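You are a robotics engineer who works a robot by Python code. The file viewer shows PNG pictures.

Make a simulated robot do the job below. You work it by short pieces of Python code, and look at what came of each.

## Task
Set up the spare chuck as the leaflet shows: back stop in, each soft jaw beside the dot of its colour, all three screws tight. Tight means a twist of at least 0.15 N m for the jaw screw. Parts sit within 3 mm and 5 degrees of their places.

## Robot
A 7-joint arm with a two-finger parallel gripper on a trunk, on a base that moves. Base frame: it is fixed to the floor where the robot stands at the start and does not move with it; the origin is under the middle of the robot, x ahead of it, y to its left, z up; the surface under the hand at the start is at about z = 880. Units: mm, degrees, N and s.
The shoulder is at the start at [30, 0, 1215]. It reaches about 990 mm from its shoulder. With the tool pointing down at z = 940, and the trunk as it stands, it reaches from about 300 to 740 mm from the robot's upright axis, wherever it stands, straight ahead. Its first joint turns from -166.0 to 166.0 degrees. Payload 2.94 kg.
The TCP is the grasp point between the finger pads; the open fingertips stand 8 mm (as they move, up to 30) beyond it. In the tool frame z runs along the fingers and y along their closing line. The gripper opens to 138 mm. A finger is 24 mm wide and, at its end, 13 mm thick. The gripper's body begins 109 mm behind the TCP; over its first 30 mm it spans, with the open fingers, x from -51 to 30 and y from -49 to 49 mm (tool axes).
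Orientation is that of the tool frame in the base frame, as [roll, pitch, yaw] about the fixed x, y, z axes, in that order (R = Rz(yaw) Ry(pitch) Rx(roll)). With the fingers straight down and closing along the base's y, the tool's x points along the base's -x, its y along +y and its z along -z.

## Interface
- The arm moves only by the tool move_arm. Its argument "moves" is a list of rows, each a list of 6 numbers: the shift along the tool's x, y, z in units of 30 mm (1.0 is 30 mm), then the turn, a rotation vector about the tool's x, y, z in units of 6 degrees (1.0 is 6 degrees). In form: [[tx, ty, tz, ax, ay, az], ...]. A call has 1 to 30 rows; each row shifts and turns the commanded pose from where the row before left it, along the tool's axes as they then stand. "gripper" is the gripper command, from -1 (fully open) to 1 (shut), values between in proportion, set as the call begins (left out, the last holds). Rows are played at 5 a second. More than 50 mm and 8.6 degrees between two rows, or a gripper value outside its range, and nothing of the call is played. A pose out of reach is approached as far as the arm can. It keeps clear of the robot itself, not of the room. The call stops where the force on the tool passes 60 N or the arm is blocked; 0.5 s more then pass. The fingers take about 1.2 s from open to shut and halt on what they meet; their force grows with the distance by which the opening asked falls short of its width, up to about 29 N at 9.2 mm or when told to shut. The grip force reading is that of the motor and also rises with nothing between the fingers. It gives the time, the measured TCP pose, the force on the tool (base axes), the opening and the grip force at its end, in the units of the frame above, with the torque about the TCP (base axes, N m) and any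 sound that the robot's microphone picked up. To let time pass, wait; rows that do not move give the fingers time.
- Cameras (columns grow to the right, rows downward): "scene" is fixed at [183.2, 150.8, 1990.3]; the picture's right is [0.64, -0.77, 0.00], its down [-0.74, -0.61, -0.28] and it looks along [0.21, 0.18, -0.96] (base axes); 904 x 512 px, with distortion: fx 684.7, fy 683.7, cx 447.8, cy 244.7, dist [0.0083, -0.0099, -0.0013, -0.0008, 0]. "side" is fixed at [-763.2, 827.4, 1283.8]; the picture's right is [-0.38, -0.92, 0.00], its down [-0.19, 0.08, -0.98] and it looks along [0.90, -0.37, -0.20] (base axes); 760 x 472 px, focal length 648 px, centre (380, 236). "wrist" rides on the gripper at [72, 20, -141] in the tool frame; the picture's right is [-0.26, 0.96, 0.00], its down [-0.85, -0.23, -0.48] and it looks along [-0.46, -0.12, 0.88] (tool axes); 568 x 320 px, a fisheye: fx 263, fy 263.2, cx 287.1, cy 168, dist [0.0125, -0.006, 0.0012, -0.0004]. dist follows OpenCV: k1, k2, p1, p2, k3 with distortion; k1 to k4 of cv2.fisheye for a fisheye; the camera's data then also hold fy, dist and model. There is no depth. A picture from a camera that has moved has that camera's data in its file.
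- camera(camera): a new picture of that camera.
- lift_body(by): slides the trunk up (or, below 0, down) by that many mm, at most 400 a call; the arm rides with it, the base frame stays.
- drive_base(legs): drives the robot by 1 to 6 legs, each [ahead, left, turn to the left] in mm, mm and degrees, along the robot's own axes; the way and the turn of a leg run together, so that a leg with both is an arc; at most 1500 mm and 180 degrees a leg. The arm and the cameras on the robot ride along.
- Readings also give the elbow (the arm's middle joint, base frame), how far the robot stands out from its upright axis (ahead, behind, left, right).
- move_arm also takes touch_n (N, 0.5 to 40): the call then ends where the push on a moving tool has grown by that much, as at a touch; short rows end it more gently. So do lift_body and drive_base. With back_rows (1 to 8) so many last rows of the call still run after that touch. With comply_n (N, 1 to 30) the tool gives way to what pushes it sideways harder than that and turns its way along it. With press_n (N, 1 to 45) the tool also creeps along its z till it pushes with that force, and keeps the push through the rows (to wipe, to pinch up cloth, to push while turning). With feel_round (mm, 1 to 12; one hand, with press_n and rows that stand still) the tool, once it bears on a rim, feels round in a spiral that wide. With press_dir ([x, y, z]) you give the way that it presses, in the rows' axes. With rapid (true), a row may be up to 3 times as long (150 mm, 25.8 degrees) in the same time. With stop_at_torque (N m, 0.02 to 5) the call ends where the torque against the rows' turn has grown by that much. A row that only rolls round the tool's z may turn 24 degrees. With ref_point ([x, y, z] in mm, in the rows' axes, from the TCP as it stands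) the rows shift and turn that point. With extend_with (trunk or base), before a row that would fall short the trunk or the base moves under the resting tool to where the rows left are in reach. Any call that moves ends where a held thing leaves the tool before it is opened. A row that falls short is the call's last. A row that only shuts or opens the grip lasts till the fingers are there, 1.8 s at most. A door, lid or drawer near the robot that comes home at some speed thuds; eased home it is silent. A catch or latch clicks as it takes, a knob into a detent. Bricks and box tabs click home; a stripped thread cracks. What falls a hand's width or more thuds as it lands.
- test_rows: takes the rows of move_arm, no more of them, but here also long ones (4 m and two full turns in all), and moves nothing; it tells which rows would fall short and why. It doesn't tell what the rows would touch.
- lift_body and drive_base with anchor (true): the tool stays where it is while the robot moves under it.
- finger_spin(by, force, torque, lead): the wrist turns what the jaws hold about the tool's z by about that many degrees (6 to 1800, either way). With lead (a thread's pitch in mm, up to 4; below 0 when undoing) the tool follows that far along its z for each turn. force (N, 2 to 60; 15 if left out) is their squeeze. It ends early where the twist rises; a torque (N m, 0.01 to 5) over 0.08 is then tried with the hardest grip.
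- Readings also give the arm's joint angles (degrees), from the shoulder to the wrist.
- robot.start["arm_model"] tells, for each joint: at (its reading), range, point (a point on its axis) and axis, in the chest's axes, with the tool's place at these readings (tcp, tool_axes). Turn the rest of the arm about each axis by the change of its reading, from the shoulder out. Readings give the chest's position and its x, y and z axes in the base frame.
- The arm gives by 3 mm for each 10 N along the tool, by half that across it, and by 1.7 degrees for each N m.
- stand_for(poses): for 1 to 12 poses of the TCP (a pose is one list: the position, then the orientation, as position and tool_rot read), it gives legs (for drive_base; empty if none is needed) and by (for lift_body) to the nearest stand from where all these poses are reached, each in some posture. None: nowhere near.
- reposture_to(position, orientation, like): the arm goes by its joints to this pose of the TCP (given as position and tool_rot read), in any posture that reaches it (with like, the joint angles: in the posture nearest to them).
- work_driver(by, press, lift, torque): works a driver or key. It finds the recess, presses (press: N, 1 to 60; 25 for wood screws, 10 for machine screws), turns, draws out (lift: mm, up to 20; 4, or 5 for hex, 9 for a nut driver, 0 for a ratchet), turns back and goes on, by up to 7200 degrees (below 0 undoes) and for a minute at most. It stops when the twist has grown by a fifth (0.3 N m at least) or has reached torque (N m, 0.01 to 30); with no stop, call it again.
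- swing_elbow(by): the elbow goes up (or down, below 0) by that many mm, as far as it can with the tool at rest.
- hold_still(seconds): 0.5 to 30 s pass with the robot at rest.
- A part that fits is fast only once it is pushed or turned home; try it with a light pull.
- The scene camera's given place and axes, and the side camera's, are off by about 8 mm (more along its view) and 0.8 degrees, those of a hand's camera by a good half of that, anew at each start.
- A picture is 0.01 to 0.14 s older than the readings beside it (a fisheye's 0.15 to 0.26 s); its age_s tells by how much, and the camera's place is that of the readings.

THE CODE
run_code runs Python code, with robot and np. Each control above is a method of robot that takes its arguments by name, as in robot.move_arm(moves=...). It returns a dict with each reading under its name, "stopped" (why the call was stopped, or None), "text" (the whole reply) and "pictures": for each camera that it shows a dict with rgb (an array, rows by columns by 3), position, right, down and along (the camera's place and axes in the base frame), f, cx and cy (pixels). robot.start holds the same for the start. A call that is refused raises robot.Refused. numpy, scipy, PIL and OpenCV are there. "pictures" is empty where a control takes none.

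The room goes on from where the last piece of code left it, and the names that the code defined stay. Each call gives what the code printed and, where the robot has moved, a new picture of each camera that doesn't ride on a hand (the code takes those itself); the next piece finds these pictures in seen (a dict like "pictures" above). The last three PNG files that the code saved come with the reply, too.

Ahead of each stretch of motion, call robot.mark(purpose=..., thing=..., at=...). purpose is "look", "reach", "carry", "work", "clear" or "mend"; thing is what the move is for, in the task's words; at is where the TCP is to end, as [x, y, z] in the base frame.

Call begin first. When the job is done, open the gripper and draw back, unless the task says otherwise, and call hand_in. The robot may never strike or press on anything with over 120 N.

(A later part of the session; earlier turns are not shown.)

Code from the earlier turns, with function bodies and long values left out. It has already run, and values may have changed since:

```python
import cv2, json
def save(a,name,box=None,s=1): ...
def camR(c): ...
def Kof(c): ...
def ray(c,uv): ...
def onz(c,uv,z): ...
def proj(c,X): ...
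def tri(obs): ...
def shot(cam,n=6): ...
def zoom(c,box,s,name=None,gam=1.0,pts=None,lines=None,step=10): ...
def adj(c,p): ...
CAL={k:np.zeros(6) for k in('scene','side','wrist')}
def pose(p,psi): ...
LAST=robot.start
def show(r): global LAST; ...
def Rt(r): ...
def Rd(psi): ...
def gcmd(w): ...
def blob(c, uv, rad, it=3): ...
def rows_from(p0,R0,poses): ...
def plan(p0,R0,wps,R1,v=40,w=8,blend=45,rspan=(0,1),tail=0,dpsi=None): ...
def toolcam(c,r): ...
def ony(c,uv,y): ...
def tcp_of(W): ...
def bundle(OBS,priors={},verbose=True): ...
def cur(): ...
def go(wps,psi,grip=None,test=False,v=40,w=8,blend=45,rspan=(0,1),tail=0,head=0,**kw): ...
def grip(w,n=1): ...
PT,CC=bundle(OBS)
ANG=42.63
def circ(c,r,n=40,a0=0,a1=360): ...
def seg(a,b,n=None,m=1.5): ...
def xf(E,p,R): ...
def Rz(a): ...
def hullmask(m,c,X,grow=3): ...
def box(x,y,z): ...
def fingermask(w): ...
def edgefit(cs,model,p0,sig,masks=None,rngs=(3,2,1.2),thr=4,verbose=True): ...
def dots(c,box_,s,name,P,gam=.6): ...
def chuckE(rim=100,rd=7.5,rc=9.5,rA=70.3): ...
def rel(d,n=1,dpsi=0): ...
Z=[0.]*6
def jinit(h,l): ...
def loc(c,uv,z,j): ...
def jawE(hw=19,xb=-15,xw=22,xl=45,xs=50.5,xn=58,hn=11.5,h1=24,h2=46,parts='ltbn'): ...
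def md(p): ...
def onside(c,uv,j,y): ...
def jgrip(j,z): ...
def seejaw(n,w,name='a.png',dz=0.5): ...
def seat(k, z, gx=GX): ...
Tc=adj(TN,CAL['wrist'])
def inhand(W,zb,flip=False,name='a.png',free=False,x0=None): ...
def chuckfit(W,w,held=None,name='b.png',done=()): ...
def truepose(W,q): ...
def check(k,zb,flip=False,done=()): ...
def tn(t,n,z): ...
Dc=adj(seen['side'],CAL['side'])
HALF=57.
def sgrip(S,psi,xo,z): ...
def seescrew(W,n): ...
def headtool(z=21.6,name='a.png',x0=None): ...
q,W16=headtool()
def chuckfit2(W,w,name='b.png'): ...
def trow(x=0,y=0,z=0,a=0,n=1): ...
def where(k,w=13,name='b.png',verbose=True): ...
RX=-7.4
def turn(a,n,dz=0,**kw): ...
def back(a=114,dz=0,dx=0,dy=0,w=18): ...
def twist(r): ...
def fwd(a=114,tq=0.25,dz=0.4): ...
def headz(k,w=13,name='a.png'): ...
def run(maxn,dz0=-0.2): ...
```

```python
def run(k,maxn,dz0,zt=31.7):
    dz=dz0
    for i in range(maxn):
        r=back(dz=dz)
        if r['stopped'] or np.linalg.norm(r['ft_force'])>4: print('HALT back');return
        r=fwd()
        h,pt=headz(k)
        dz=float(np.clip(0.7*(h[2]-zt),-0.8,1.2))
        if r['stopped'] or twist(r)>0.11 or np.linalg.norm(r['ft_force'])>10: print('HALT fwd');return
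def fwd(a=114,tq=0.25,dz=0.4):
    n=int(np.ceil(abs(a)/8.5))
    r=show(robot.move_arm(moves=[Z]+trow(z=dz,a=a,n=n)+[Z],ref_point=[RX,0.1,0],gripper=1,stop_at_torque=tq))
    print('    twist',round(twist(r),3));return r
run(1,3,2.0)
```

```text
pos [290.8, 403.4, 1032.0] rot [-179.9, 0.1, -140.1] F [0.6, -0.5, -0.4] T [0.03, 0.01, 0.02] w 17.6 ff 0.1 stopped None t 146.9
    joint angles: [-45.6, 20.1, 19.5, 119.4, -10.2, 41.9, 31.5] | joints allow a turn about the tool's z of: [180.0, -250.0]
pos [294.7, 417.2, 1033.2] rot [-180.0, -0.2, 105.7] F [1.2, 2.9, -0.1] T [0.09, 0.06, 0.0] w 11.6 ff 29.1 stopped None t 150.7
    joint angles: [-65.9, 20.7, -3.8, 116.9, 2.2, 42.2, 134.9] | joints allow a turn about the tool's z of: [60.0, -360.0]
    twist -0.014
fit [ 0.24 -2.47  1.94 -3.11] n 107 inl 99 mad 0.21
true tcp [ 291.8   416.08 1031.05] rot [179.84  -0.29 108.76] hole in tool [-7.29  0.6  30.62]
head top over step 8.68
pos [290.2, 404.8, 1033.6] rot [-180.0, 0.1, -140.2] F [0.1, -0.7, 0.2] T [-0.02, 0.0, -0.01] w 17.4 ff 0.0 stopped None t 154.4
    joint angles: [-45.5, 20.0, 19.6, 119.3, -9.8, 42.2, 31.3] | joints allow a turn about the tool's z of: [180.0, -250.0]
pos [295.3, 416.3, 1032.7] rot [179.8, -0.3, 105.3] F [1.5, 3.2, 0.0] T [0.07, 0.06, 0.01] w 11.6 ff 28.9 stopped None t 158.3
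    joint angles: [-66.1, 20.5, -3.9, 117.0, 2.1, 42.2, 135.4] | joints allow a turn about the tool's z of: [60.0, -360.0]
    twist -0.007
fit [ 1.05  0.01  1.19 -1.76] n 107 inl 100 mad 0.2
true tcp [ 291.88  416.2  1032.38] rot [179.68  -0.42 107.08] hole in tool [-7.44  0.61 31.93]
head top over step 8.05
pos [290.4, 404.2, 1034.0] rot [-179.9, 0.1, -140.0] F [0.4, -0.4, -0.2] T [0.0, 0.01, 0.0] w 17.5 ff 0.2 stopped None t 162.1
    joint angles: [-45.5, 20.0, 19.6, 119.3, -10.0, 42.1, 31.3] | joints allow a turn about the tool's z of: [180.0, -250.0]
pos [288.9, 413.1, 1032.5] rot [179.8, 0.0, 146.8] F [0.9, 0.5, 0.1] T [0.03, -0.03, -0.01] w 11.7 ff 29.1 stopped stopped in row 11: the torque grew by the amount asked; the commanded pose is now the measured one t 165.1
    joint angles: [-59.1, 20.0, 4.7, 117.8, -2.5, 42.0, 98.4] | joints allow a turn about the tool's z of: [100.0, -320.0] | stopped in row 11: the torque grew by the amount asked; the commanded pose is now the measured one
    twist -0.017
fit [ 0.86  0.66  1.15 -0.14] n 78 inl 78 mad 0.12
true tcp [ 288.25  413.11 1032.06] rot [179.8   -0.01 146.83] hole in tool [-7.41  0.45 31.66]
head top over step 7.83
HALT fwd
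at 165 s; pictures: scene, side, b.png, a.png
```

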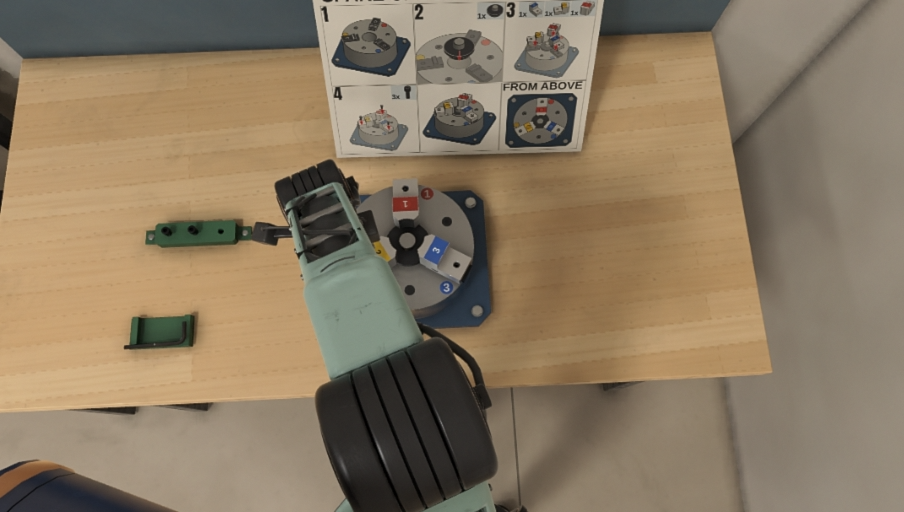

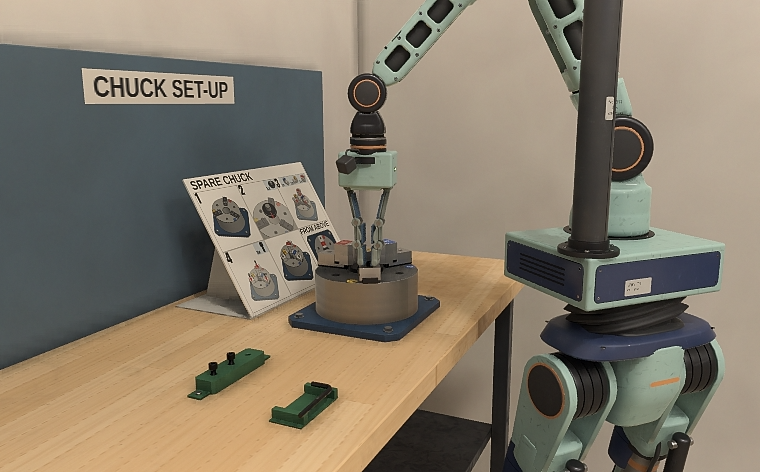

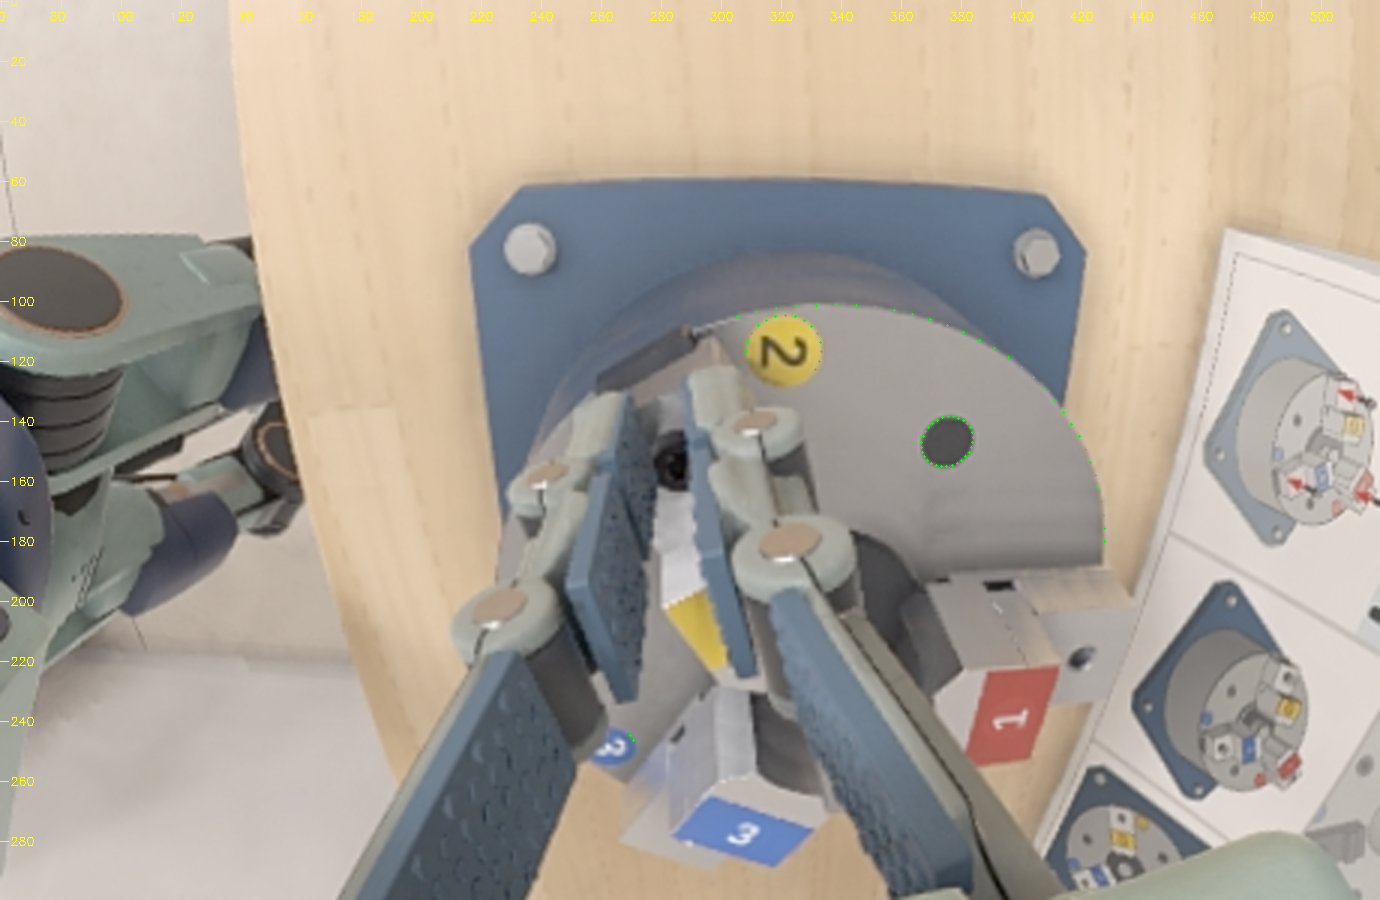

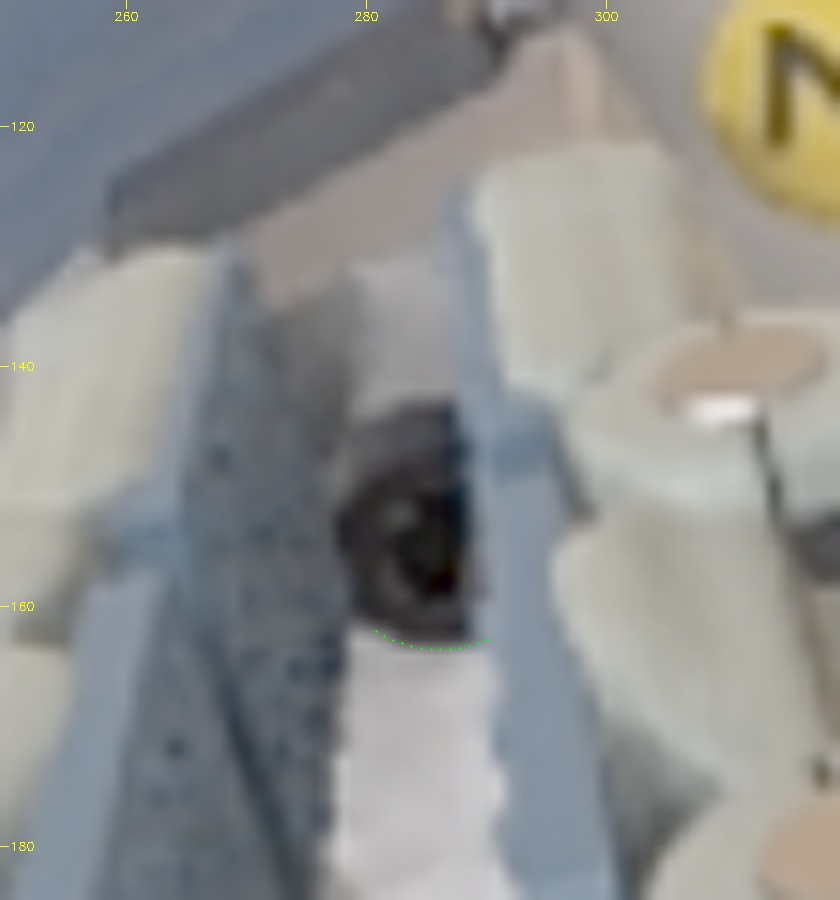

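```python
def nip(tq=0.24):
    y0=LAST['tool_rot'][2]
    r=show(robot.move_arm(moves=trow(a=12,n=8),ref_point=[RX,0.1,0],stop_at_torque=tq))
    print('    turned',round((y0-r['tool_rot'][2]+180)%360-180,1),'twist',round(twist(r),3));return r
nip()
h,pt=headz(1)
```

```text
pos [289.0, 413.3, 1032.5] rot [179.8, 0.0, 145.2] F [-0.1, -0.3, -0.7] T [-0.01, -0.02, 0.03] w 11.7 ff 28.9 stopped stopped in row 3: the torque grew by the amount asked; the commanded pose is now the measured one t 166.0
    joint angles: [-59.4, 20.0, 4.3, 117.8, -2.3, 42.0, 99.9] | joints allow a turn about the tool's z of: [100.0, -320.0] | stopped in row 3: the torque grew by the amount asked; the commanded pose is now the measured one
    turned 1.6 twist 0.032
fit [ 0.52  0.8   1.49 -0.19] n 81 inl 79 mad 0.12
true tcp [ 288.43  413.18 1031.62] rot [179.72   0.   145.26] hole in tool [-7.27  0.45 31.22]
head top over step 7.69
at 166 s; pictures: scene, side, b.png, a.png
```

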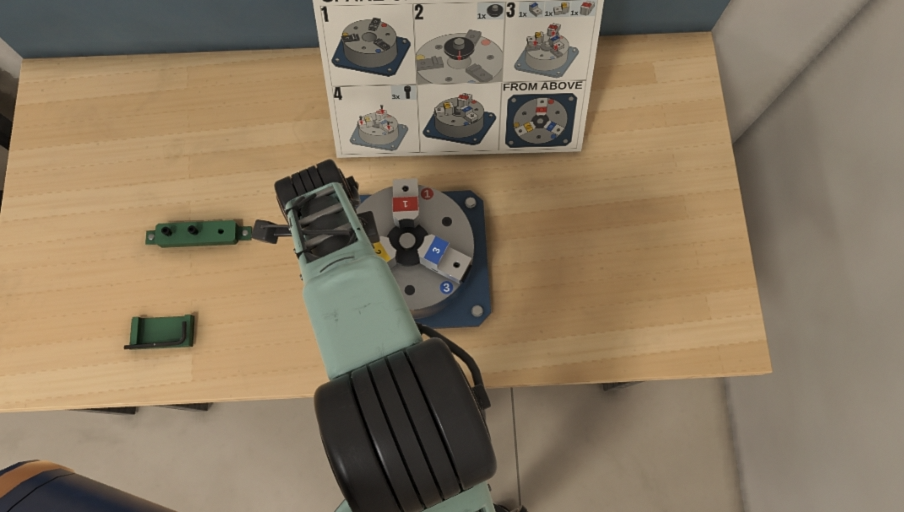

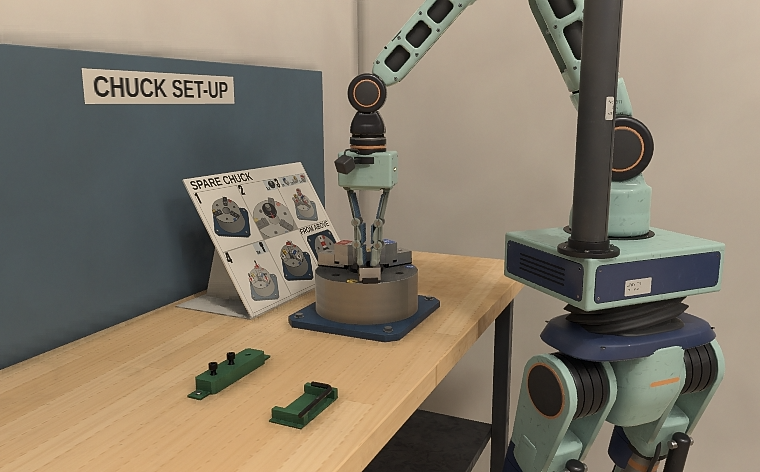

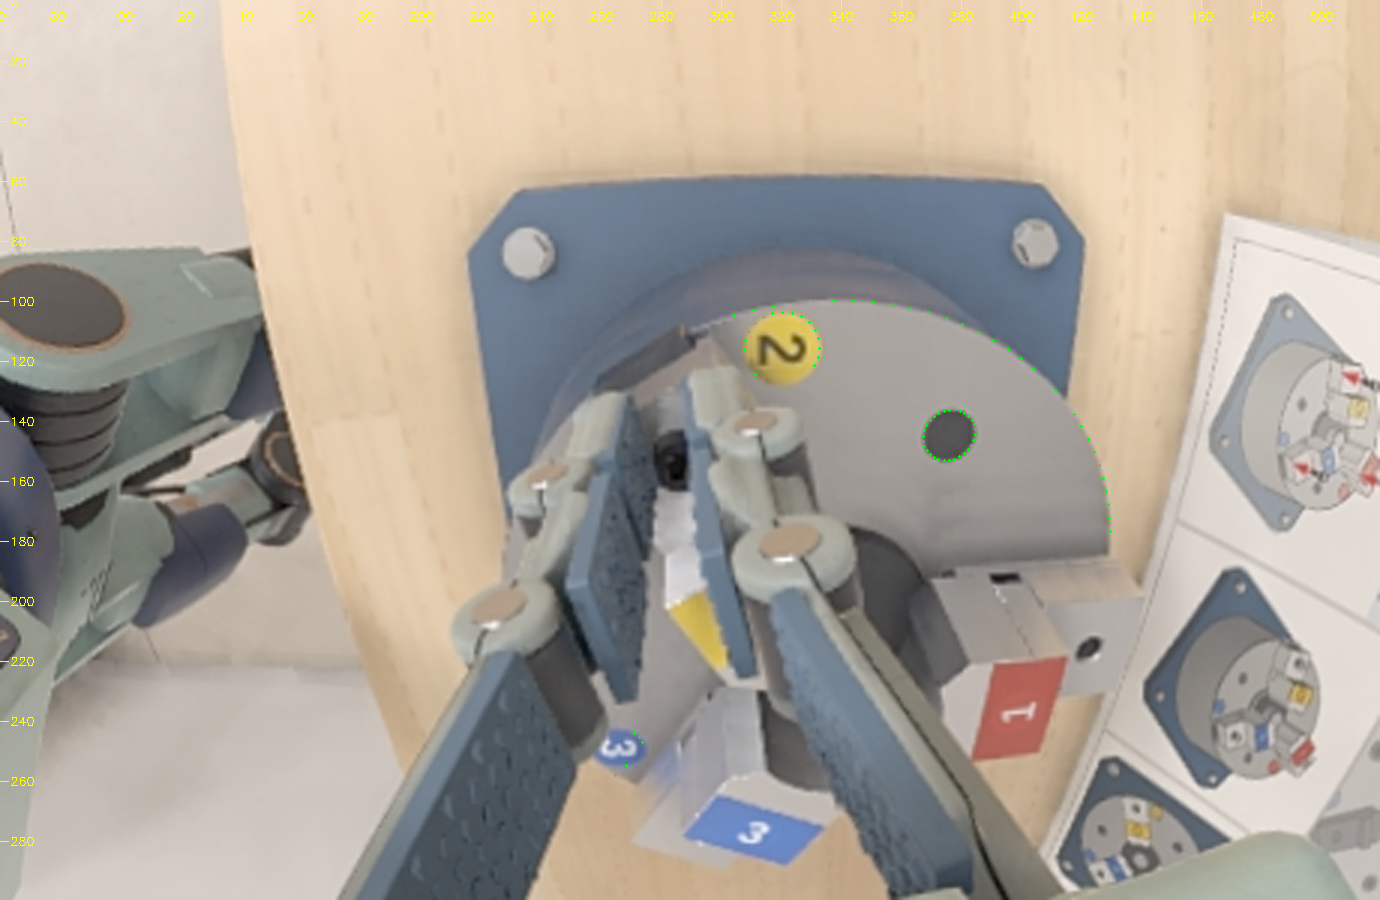

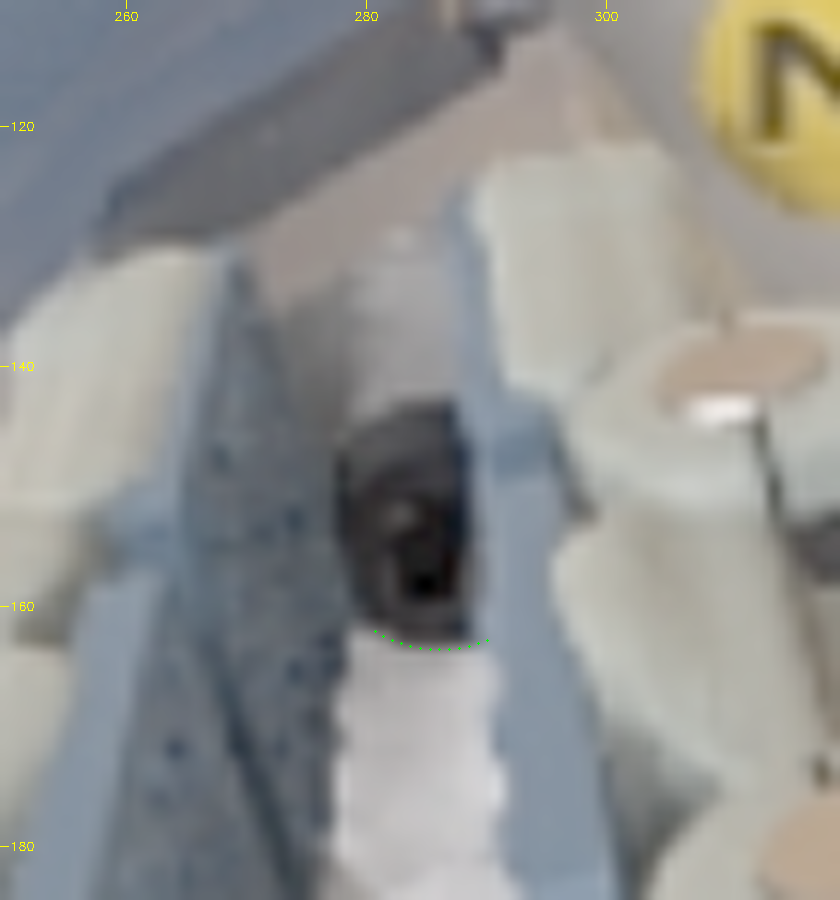

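```python
robot.mark(purpose='clear',thing='first jaw screw',at=[pt[0],pt[1],1080])
grip(26)
psi=ANG+180+HALF;xo=RX=7.3
g=sgrip(PT['s2'],psi,xo,938.5)
robot.mark(purpose='reach',thing='second jaw screw',at=g.tolist())
p=cur()[0]
wp=[(p[0],p[1],1095),(g[0]+15,g[1]-35,1040),(g[0],g[1],1000),(g[0],g[1],965)]
go(wp,psi,test=True,rspan=(.09,.95))
go(wp,psi,rspan=(.09,.95),tail=1)
W=adj(shot('wrist',6),CAL['wrist'])
S=seescrew(W,'s2')
assert np.linalg.norm(S-PT['s2'])<4
g=sgrip(S,psi,xo,938.5)
go([g],psi,v=15)
q,W15=headtool(22)
D=shot('side',6);zoom(D,(190,300,280,390),10,'b.png',0.5)
```

```text
pos [289.0, 413.2, 1032.5] rot [179.9, 0.0, 145.2] F [0.2, 0.7, -0.9] T [0.02, -0.02, 0.0] w 25.8 ff 0.0 stopped None t 166.6
    mean force: [0.18, 0.14, 0.02] | joint angles: [-59.4, 20.0, 4.3, 117.8, -2.3, 42.0, 99.9] | joints allow a turn about the tool's z of: [100.0, -320.0]
23 every row is in reach
pos [179.3, 690.5, 964.4] rot [179.8, -0.2, -80.3] F [0.4, -0.2, 0.8] T [0.03, -0.03, 0.05] w 26.3 ff 0.2 stopped None t 171.5
    joint angles: [-69.9, 62.6, 29.0, 58.0, -28.1, 65.8, -3.2] | joints allow a turn about the tool's z of: [200.0, -180.0]
    cam-tcp [178.79 691.09 964.7 ] err [ 0.71  0.05 -0.3 ] rot err [-0.23  0.03 -0.04]
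fit [181.52 683.6    4.65] n 29 inl 24 mad 0.22
pos [180.8, 691.7, 937.0] rot [179.8, -0.2, -80.4] F [-0.5, 0.4, 0.1] T [0.0, 0.02, 0.01] w 26.3 ff 0.1 stopped None t 172.4
    joint angles: [-70.0, 64.8, 28.3, 58.1, -28.6, 63.4, -3.1] | joints allow a turn about the tool's z of: [200.0, -180.0]
    cam-tcp [181.2  691.23 938.26] err [ 0.7   0.4  -0.24] rot err [-0.33  0.14 -0.1 ]
fit [ 6.66 -0.71  4.85] n 30 inl 25 mad 0.25
at 172 s; pictures: scene, side, a.png, b.png
```

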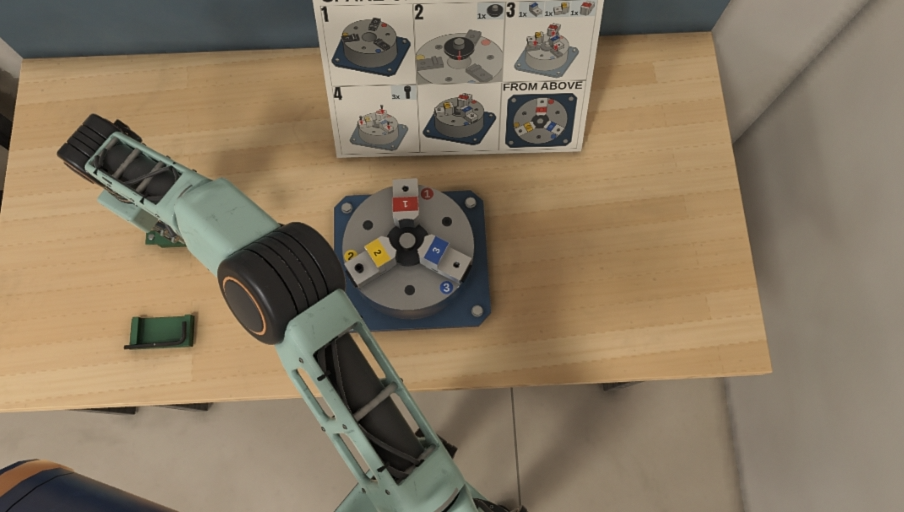

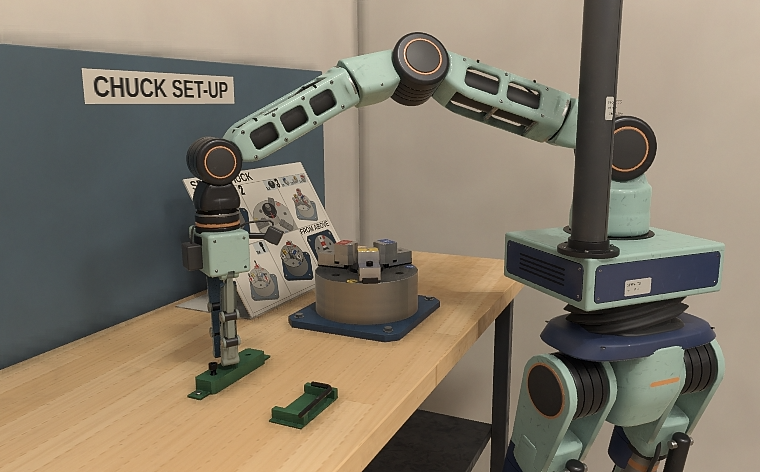

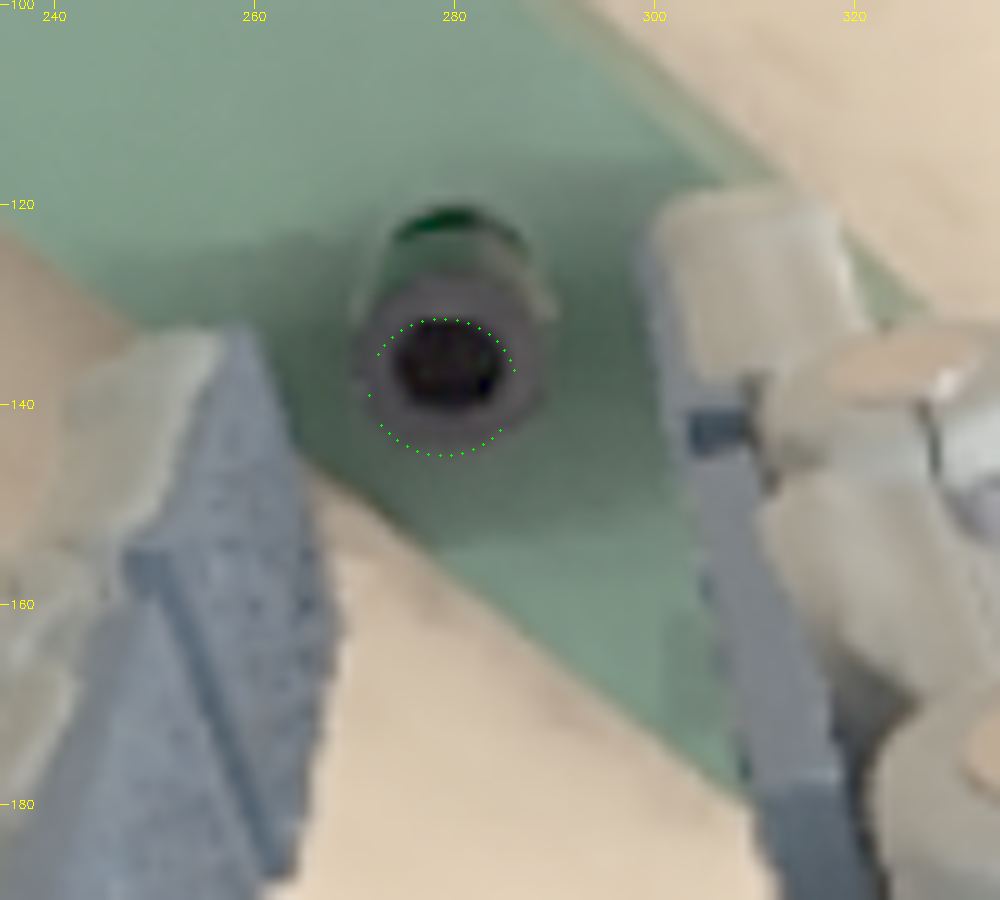

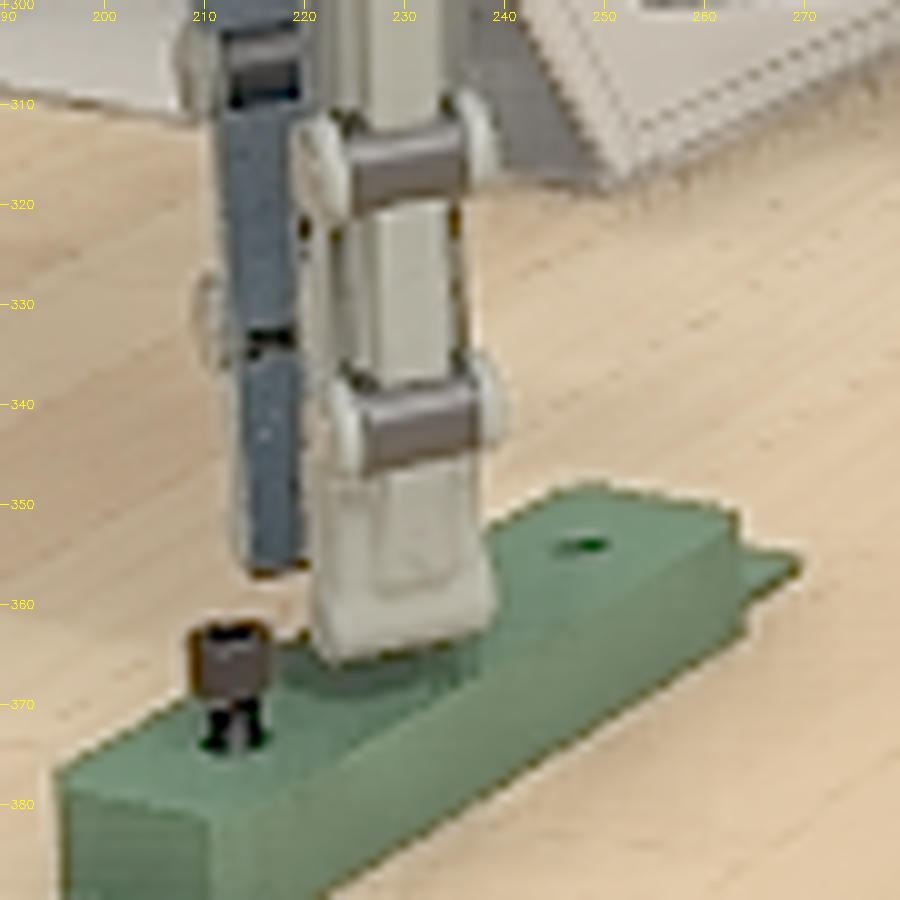

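```python
def socket(c,uv,R=9):
    g=c['rgb'].astype(float).mean(2);gs=cv2.GaussianBlur(g,(0,0),2.2)
    Y,X=np.mgrid[:g.shape[0],:g.shape[1]]
    m=np.hypot(X-uv[0],Y-uv[1])<R;i=np.where(m,gs,999).argmin();u=np.array([X.flat[i],Y.flat[i]],float)
    for _ in range(3):
        d=np.hypot(X-u[0],(Y-u[1])*1.1);ring=np.median(g[(d>5.5)&(d<7.5)]);lo=np.median(g[d<3])
        w=np.clip((0.75*ring+0.25*lo-g)/(0.5*(ring-lo)),0,1)*(d<7);u=np.array([(w*X).sum(),(w*Y).sum()])/w.sum()
    return u
u=socket(W15,proj(Tc,[xo,0,22]));hd=onz(Tc,u,21.4);print(u,hd)
if abs(hd[0]-xo)>1.2 or abs(hd[1])>1.2:
    show(robot.move_arm(moves=trow(hd[0]-xo,hd[1]-0.2,0)+[Z]))
    W15=adj(shot('wrist',4),CAL['wrist']);u=socket(W15,proj(Tc,[xo,0,22]));hd=onz(Tc,u,21.4);print(u,hd)
grip(0)
assert 9<LAST['gripper_width']<15
hole=seat(0,1000.4,0)
s=sgrip(hole,psi,hd[0],1032)+[1.5,0,0]
robot.mark(purpose='carry',thing='second jaw screw',at=s.tolist())
p=cur()[0]
wp=[(p[0],p[1],1030),s+[-70,65,58],(s[0],s[1],1090),(s[0],s[1],1061)]
go(wp,psi,test=True)
go(wp,psi,tail=1)
h,pt,Rtt,W=where(0)
def tipview(h,hd,W,k):
    T=dict(Tc);T['rgb']=W['rgb']
    zoom(T,(250,95,310,170),14,'a.png',.6,lines=[proj(Tc,circ(h,5.5,40)[:,:3]),proj(Tc,circ((hd[0],0.3,50.5),3.4,40)[:,:3]),proj(Tc,circ((hd[0],0.3,21.4),6.5,40)[:,:3])])
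    D=shot('side',8);hole=seat(k,1000.4,0);u=proj(Dc,hole).astype(int)
    zoom(D,(u[0]-35,u[1]-45,u[0]+35,u[1]+25),14,'c.png',0.6,pts=[proj(Dc,hole),proj(Dc,hole+[0,0,20])])
    print('side predicted tip',proj(Dc,pt+Rtt.apply([hd[0],.3,51.5])),'hole',proj(Dc,hole))
tipview(h,hd,W,0)
```

```text
[279.31 136.13] [ 8.28  0.12 21.4 ]
pos [181.9, 690.5, 939.7] rot [-179.6, 0.2, -80.5] F [1.0, 0.7, 2.0] T [0.02, -0.03, 0.03] w 11.7 ff 28.6 stopped None t 173.1
    mean force: [-0.15, 0.04, 0.5] | joint angles: [-70.1, 64.3, 28.0, 58.8, -28.9, 62.8, -2.7] | joints allow a turn about the tool's z of: [200.0, -180.0]
14 every row is in reach
pos [436.1, 448.2, 1059.3] rot [-180.0, -0.1, -80.3] F [0.7, -0.5, 0.7] T [0.0, 0.03, 0.02] w 11.7 ff 28.2 stopped None t 176.4
    joint angles: [-27.4, 35.7, 32.6, 92.8, -21.8, 58.0, -32.9] | joints allow a turn about the tool's z of: [260.0, -160.0]
    cam-tcp [ 435.48  449.34 1059.72] err [ 1.49  0.47 -1.28] rot err [-0.12  0.15 -0.1 ]
fit [ 2.47 -0.64  1.41  0.01] n 141 inl 140 mad 0.11
true tcp [ 433.03  449.97 1058.32] rot [179.83  -0.1  -80.49] hole in tool [ 9.18  0.73 57.93]
side predicted tip [328.38 248.1 ] hole [328.95 251.23]
at 176 s; pictures: scene, side, b.png, a.png, c.png
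```

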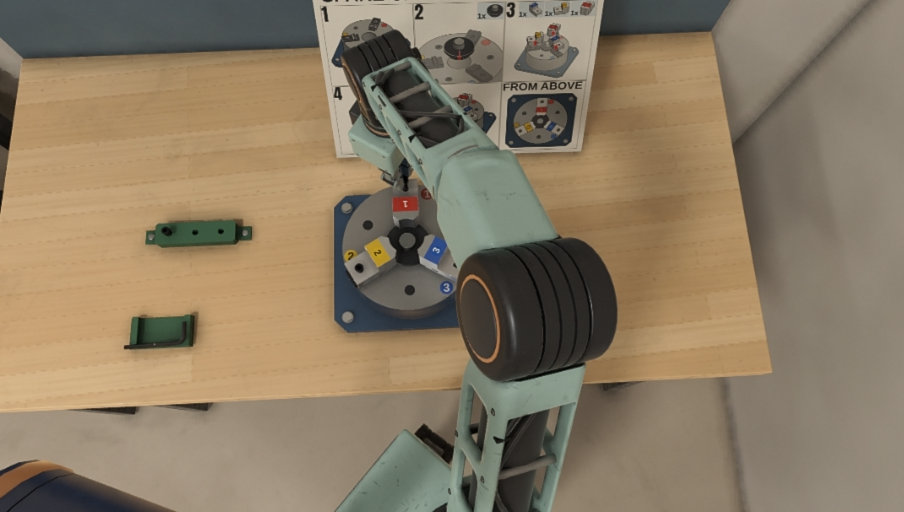

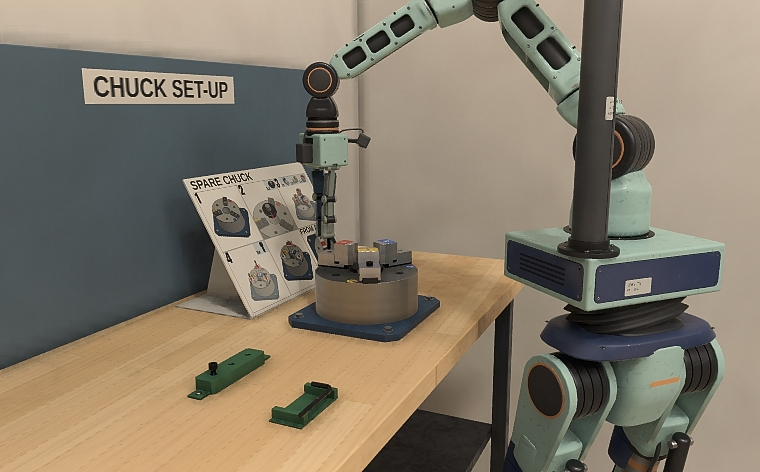

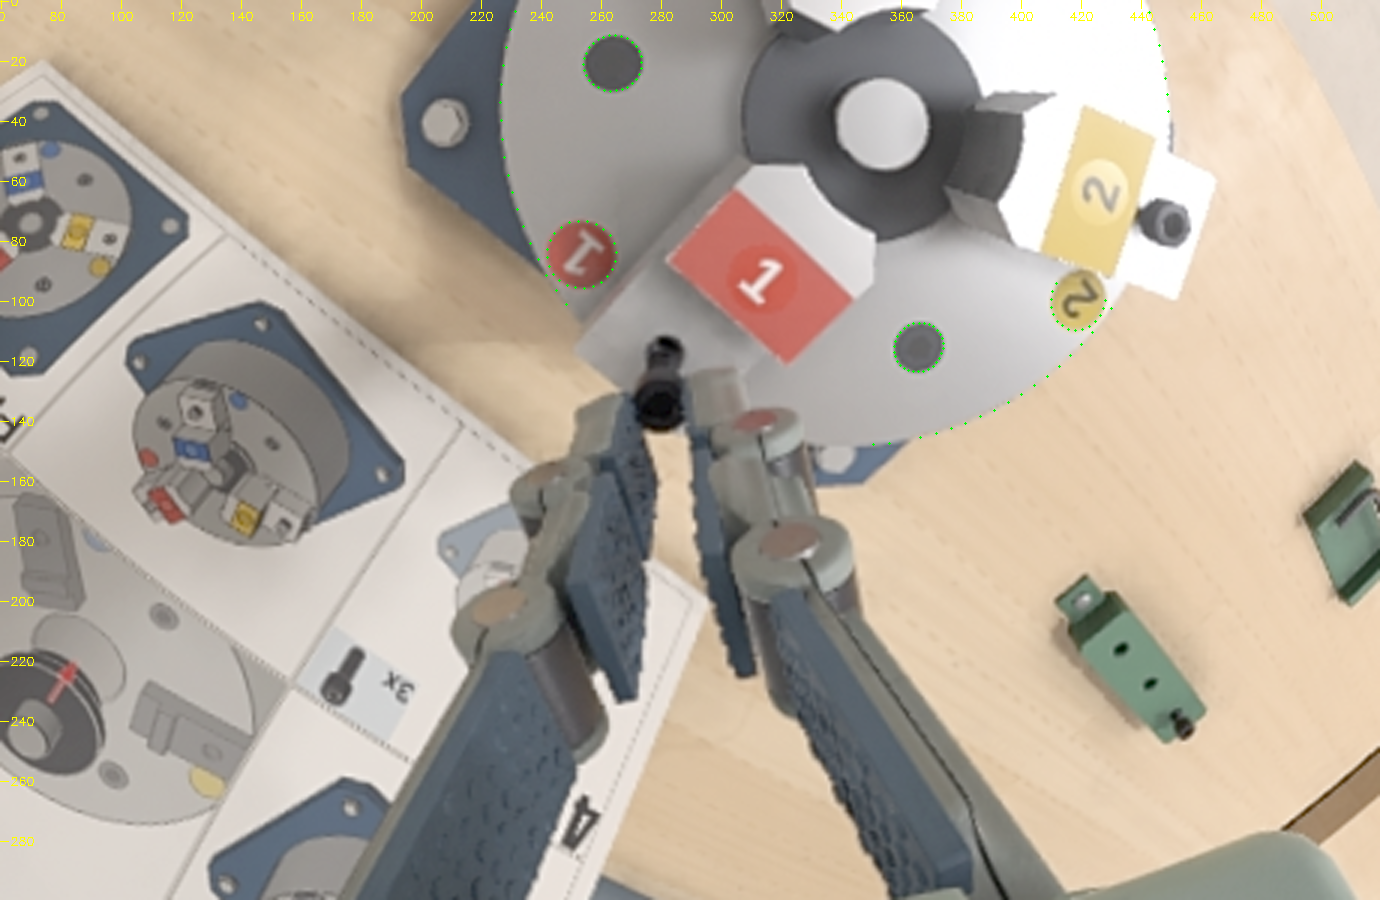

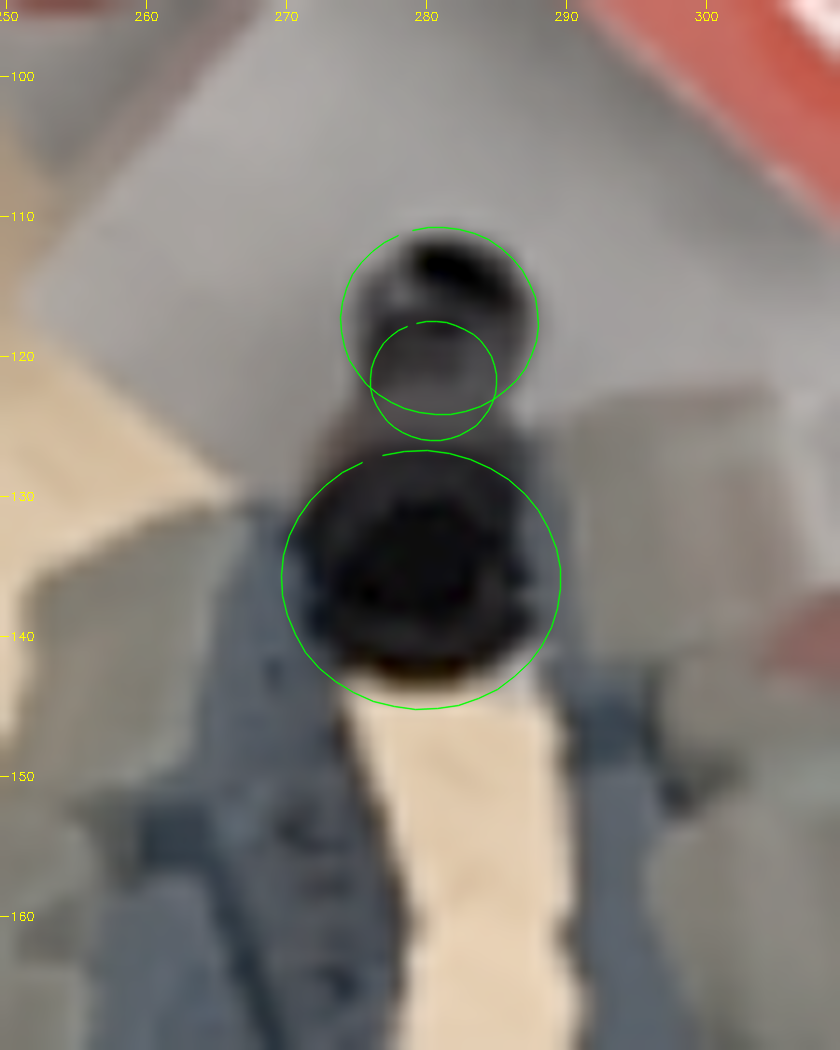

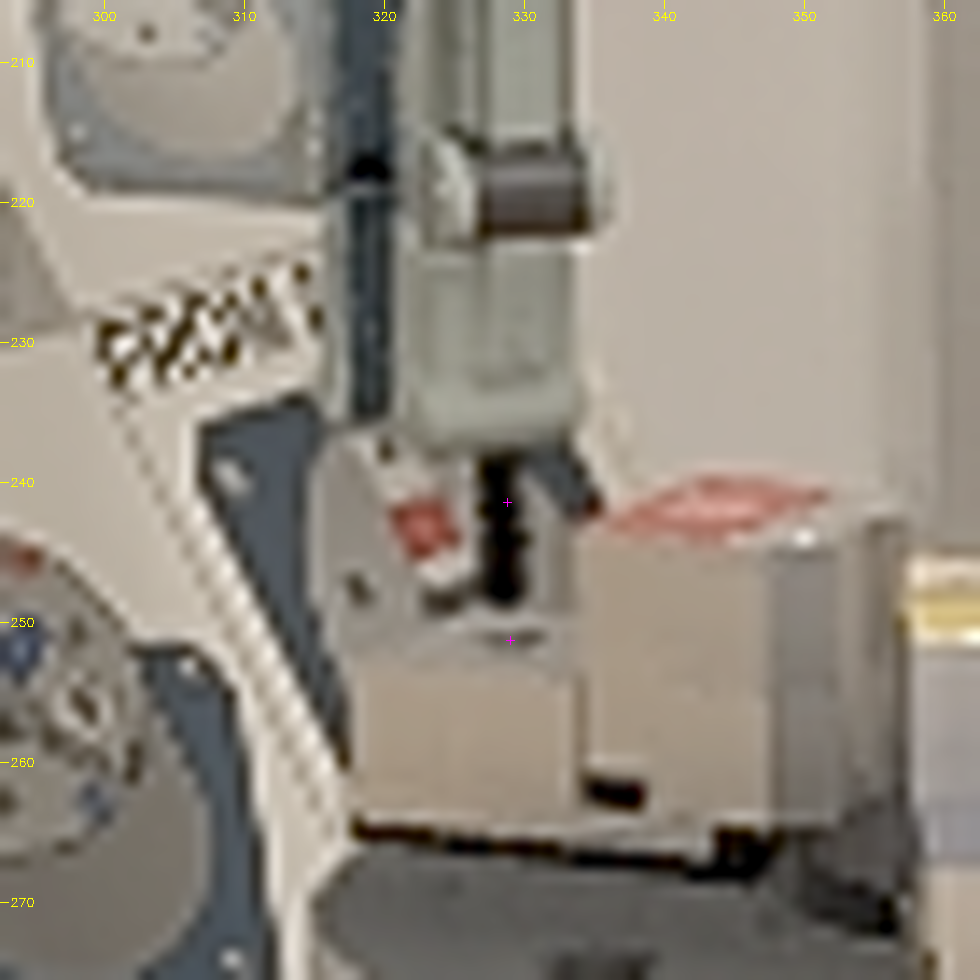

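```python
r=show(robot.move_arm(moves=trow(0.7,0.4,2)+trow(0,0,19,n=6),touch_n=4))
h,pt,Rtt,W=where(0)
if not r['stopped']:
    show(robot.move_arm(moves=[Z]*6,press_n=5))
    h,pt,Rtt,W=where(0)
tipview(h,hd,W,0)
```

```text
pos [434.7, 449.2, 1038.3] rot [-180.0, 0.0, -80.3] F [-0.4, -0.6, -0.3] T [0.02, 0.02, 0.03] w 11.7 ff 28.8 stopped None t 178.3
    joint angles: [-28.0, 37.4, 31.8, 93.9, -22.8, 55.4, -32.1] | joints allow a turn about the tool's z of: [260.0, -160.0]
fit [ 1.29 -1.36  1.85 -0.01] n 138 inl 136 mad 0.17
true tcp [ 432.99  450.26 1037.57] rot [179.96  -0.05 -80.56] hole in tool [ 9.54  0.87 37.18]
pos [434.5, 447.8, 1035.5] rot [-180.0, -0.1, -80.3] F [0.1, -0.4, 4.4] T [-0.05, 0.04, -0.01] w 11.7 ff 29.1 stopped None t 179.7
    mean force: [-0.64, -0.41, 2.87] | joint angles: [-28.1, 37.6, 31.6, 94.1, -23.0, 55.0, -31.9] | joints allow a turn about the tool's z of: [260.0, -160.0]
fit [ 2.76 -2.04  1.9   0.01] n 140 inl 139 mad 0.11
true tcp [ 432.65  449.7  1034.55] rot [179.94  -0.1  -80.6 ] hole in tool [ 9.01  0.42 34.17]
side predicted tip [328.79 259.7 ] hole [328.95 251.23]
at 180 s; pictures: scene, side, b.png, a.png, c.png
```

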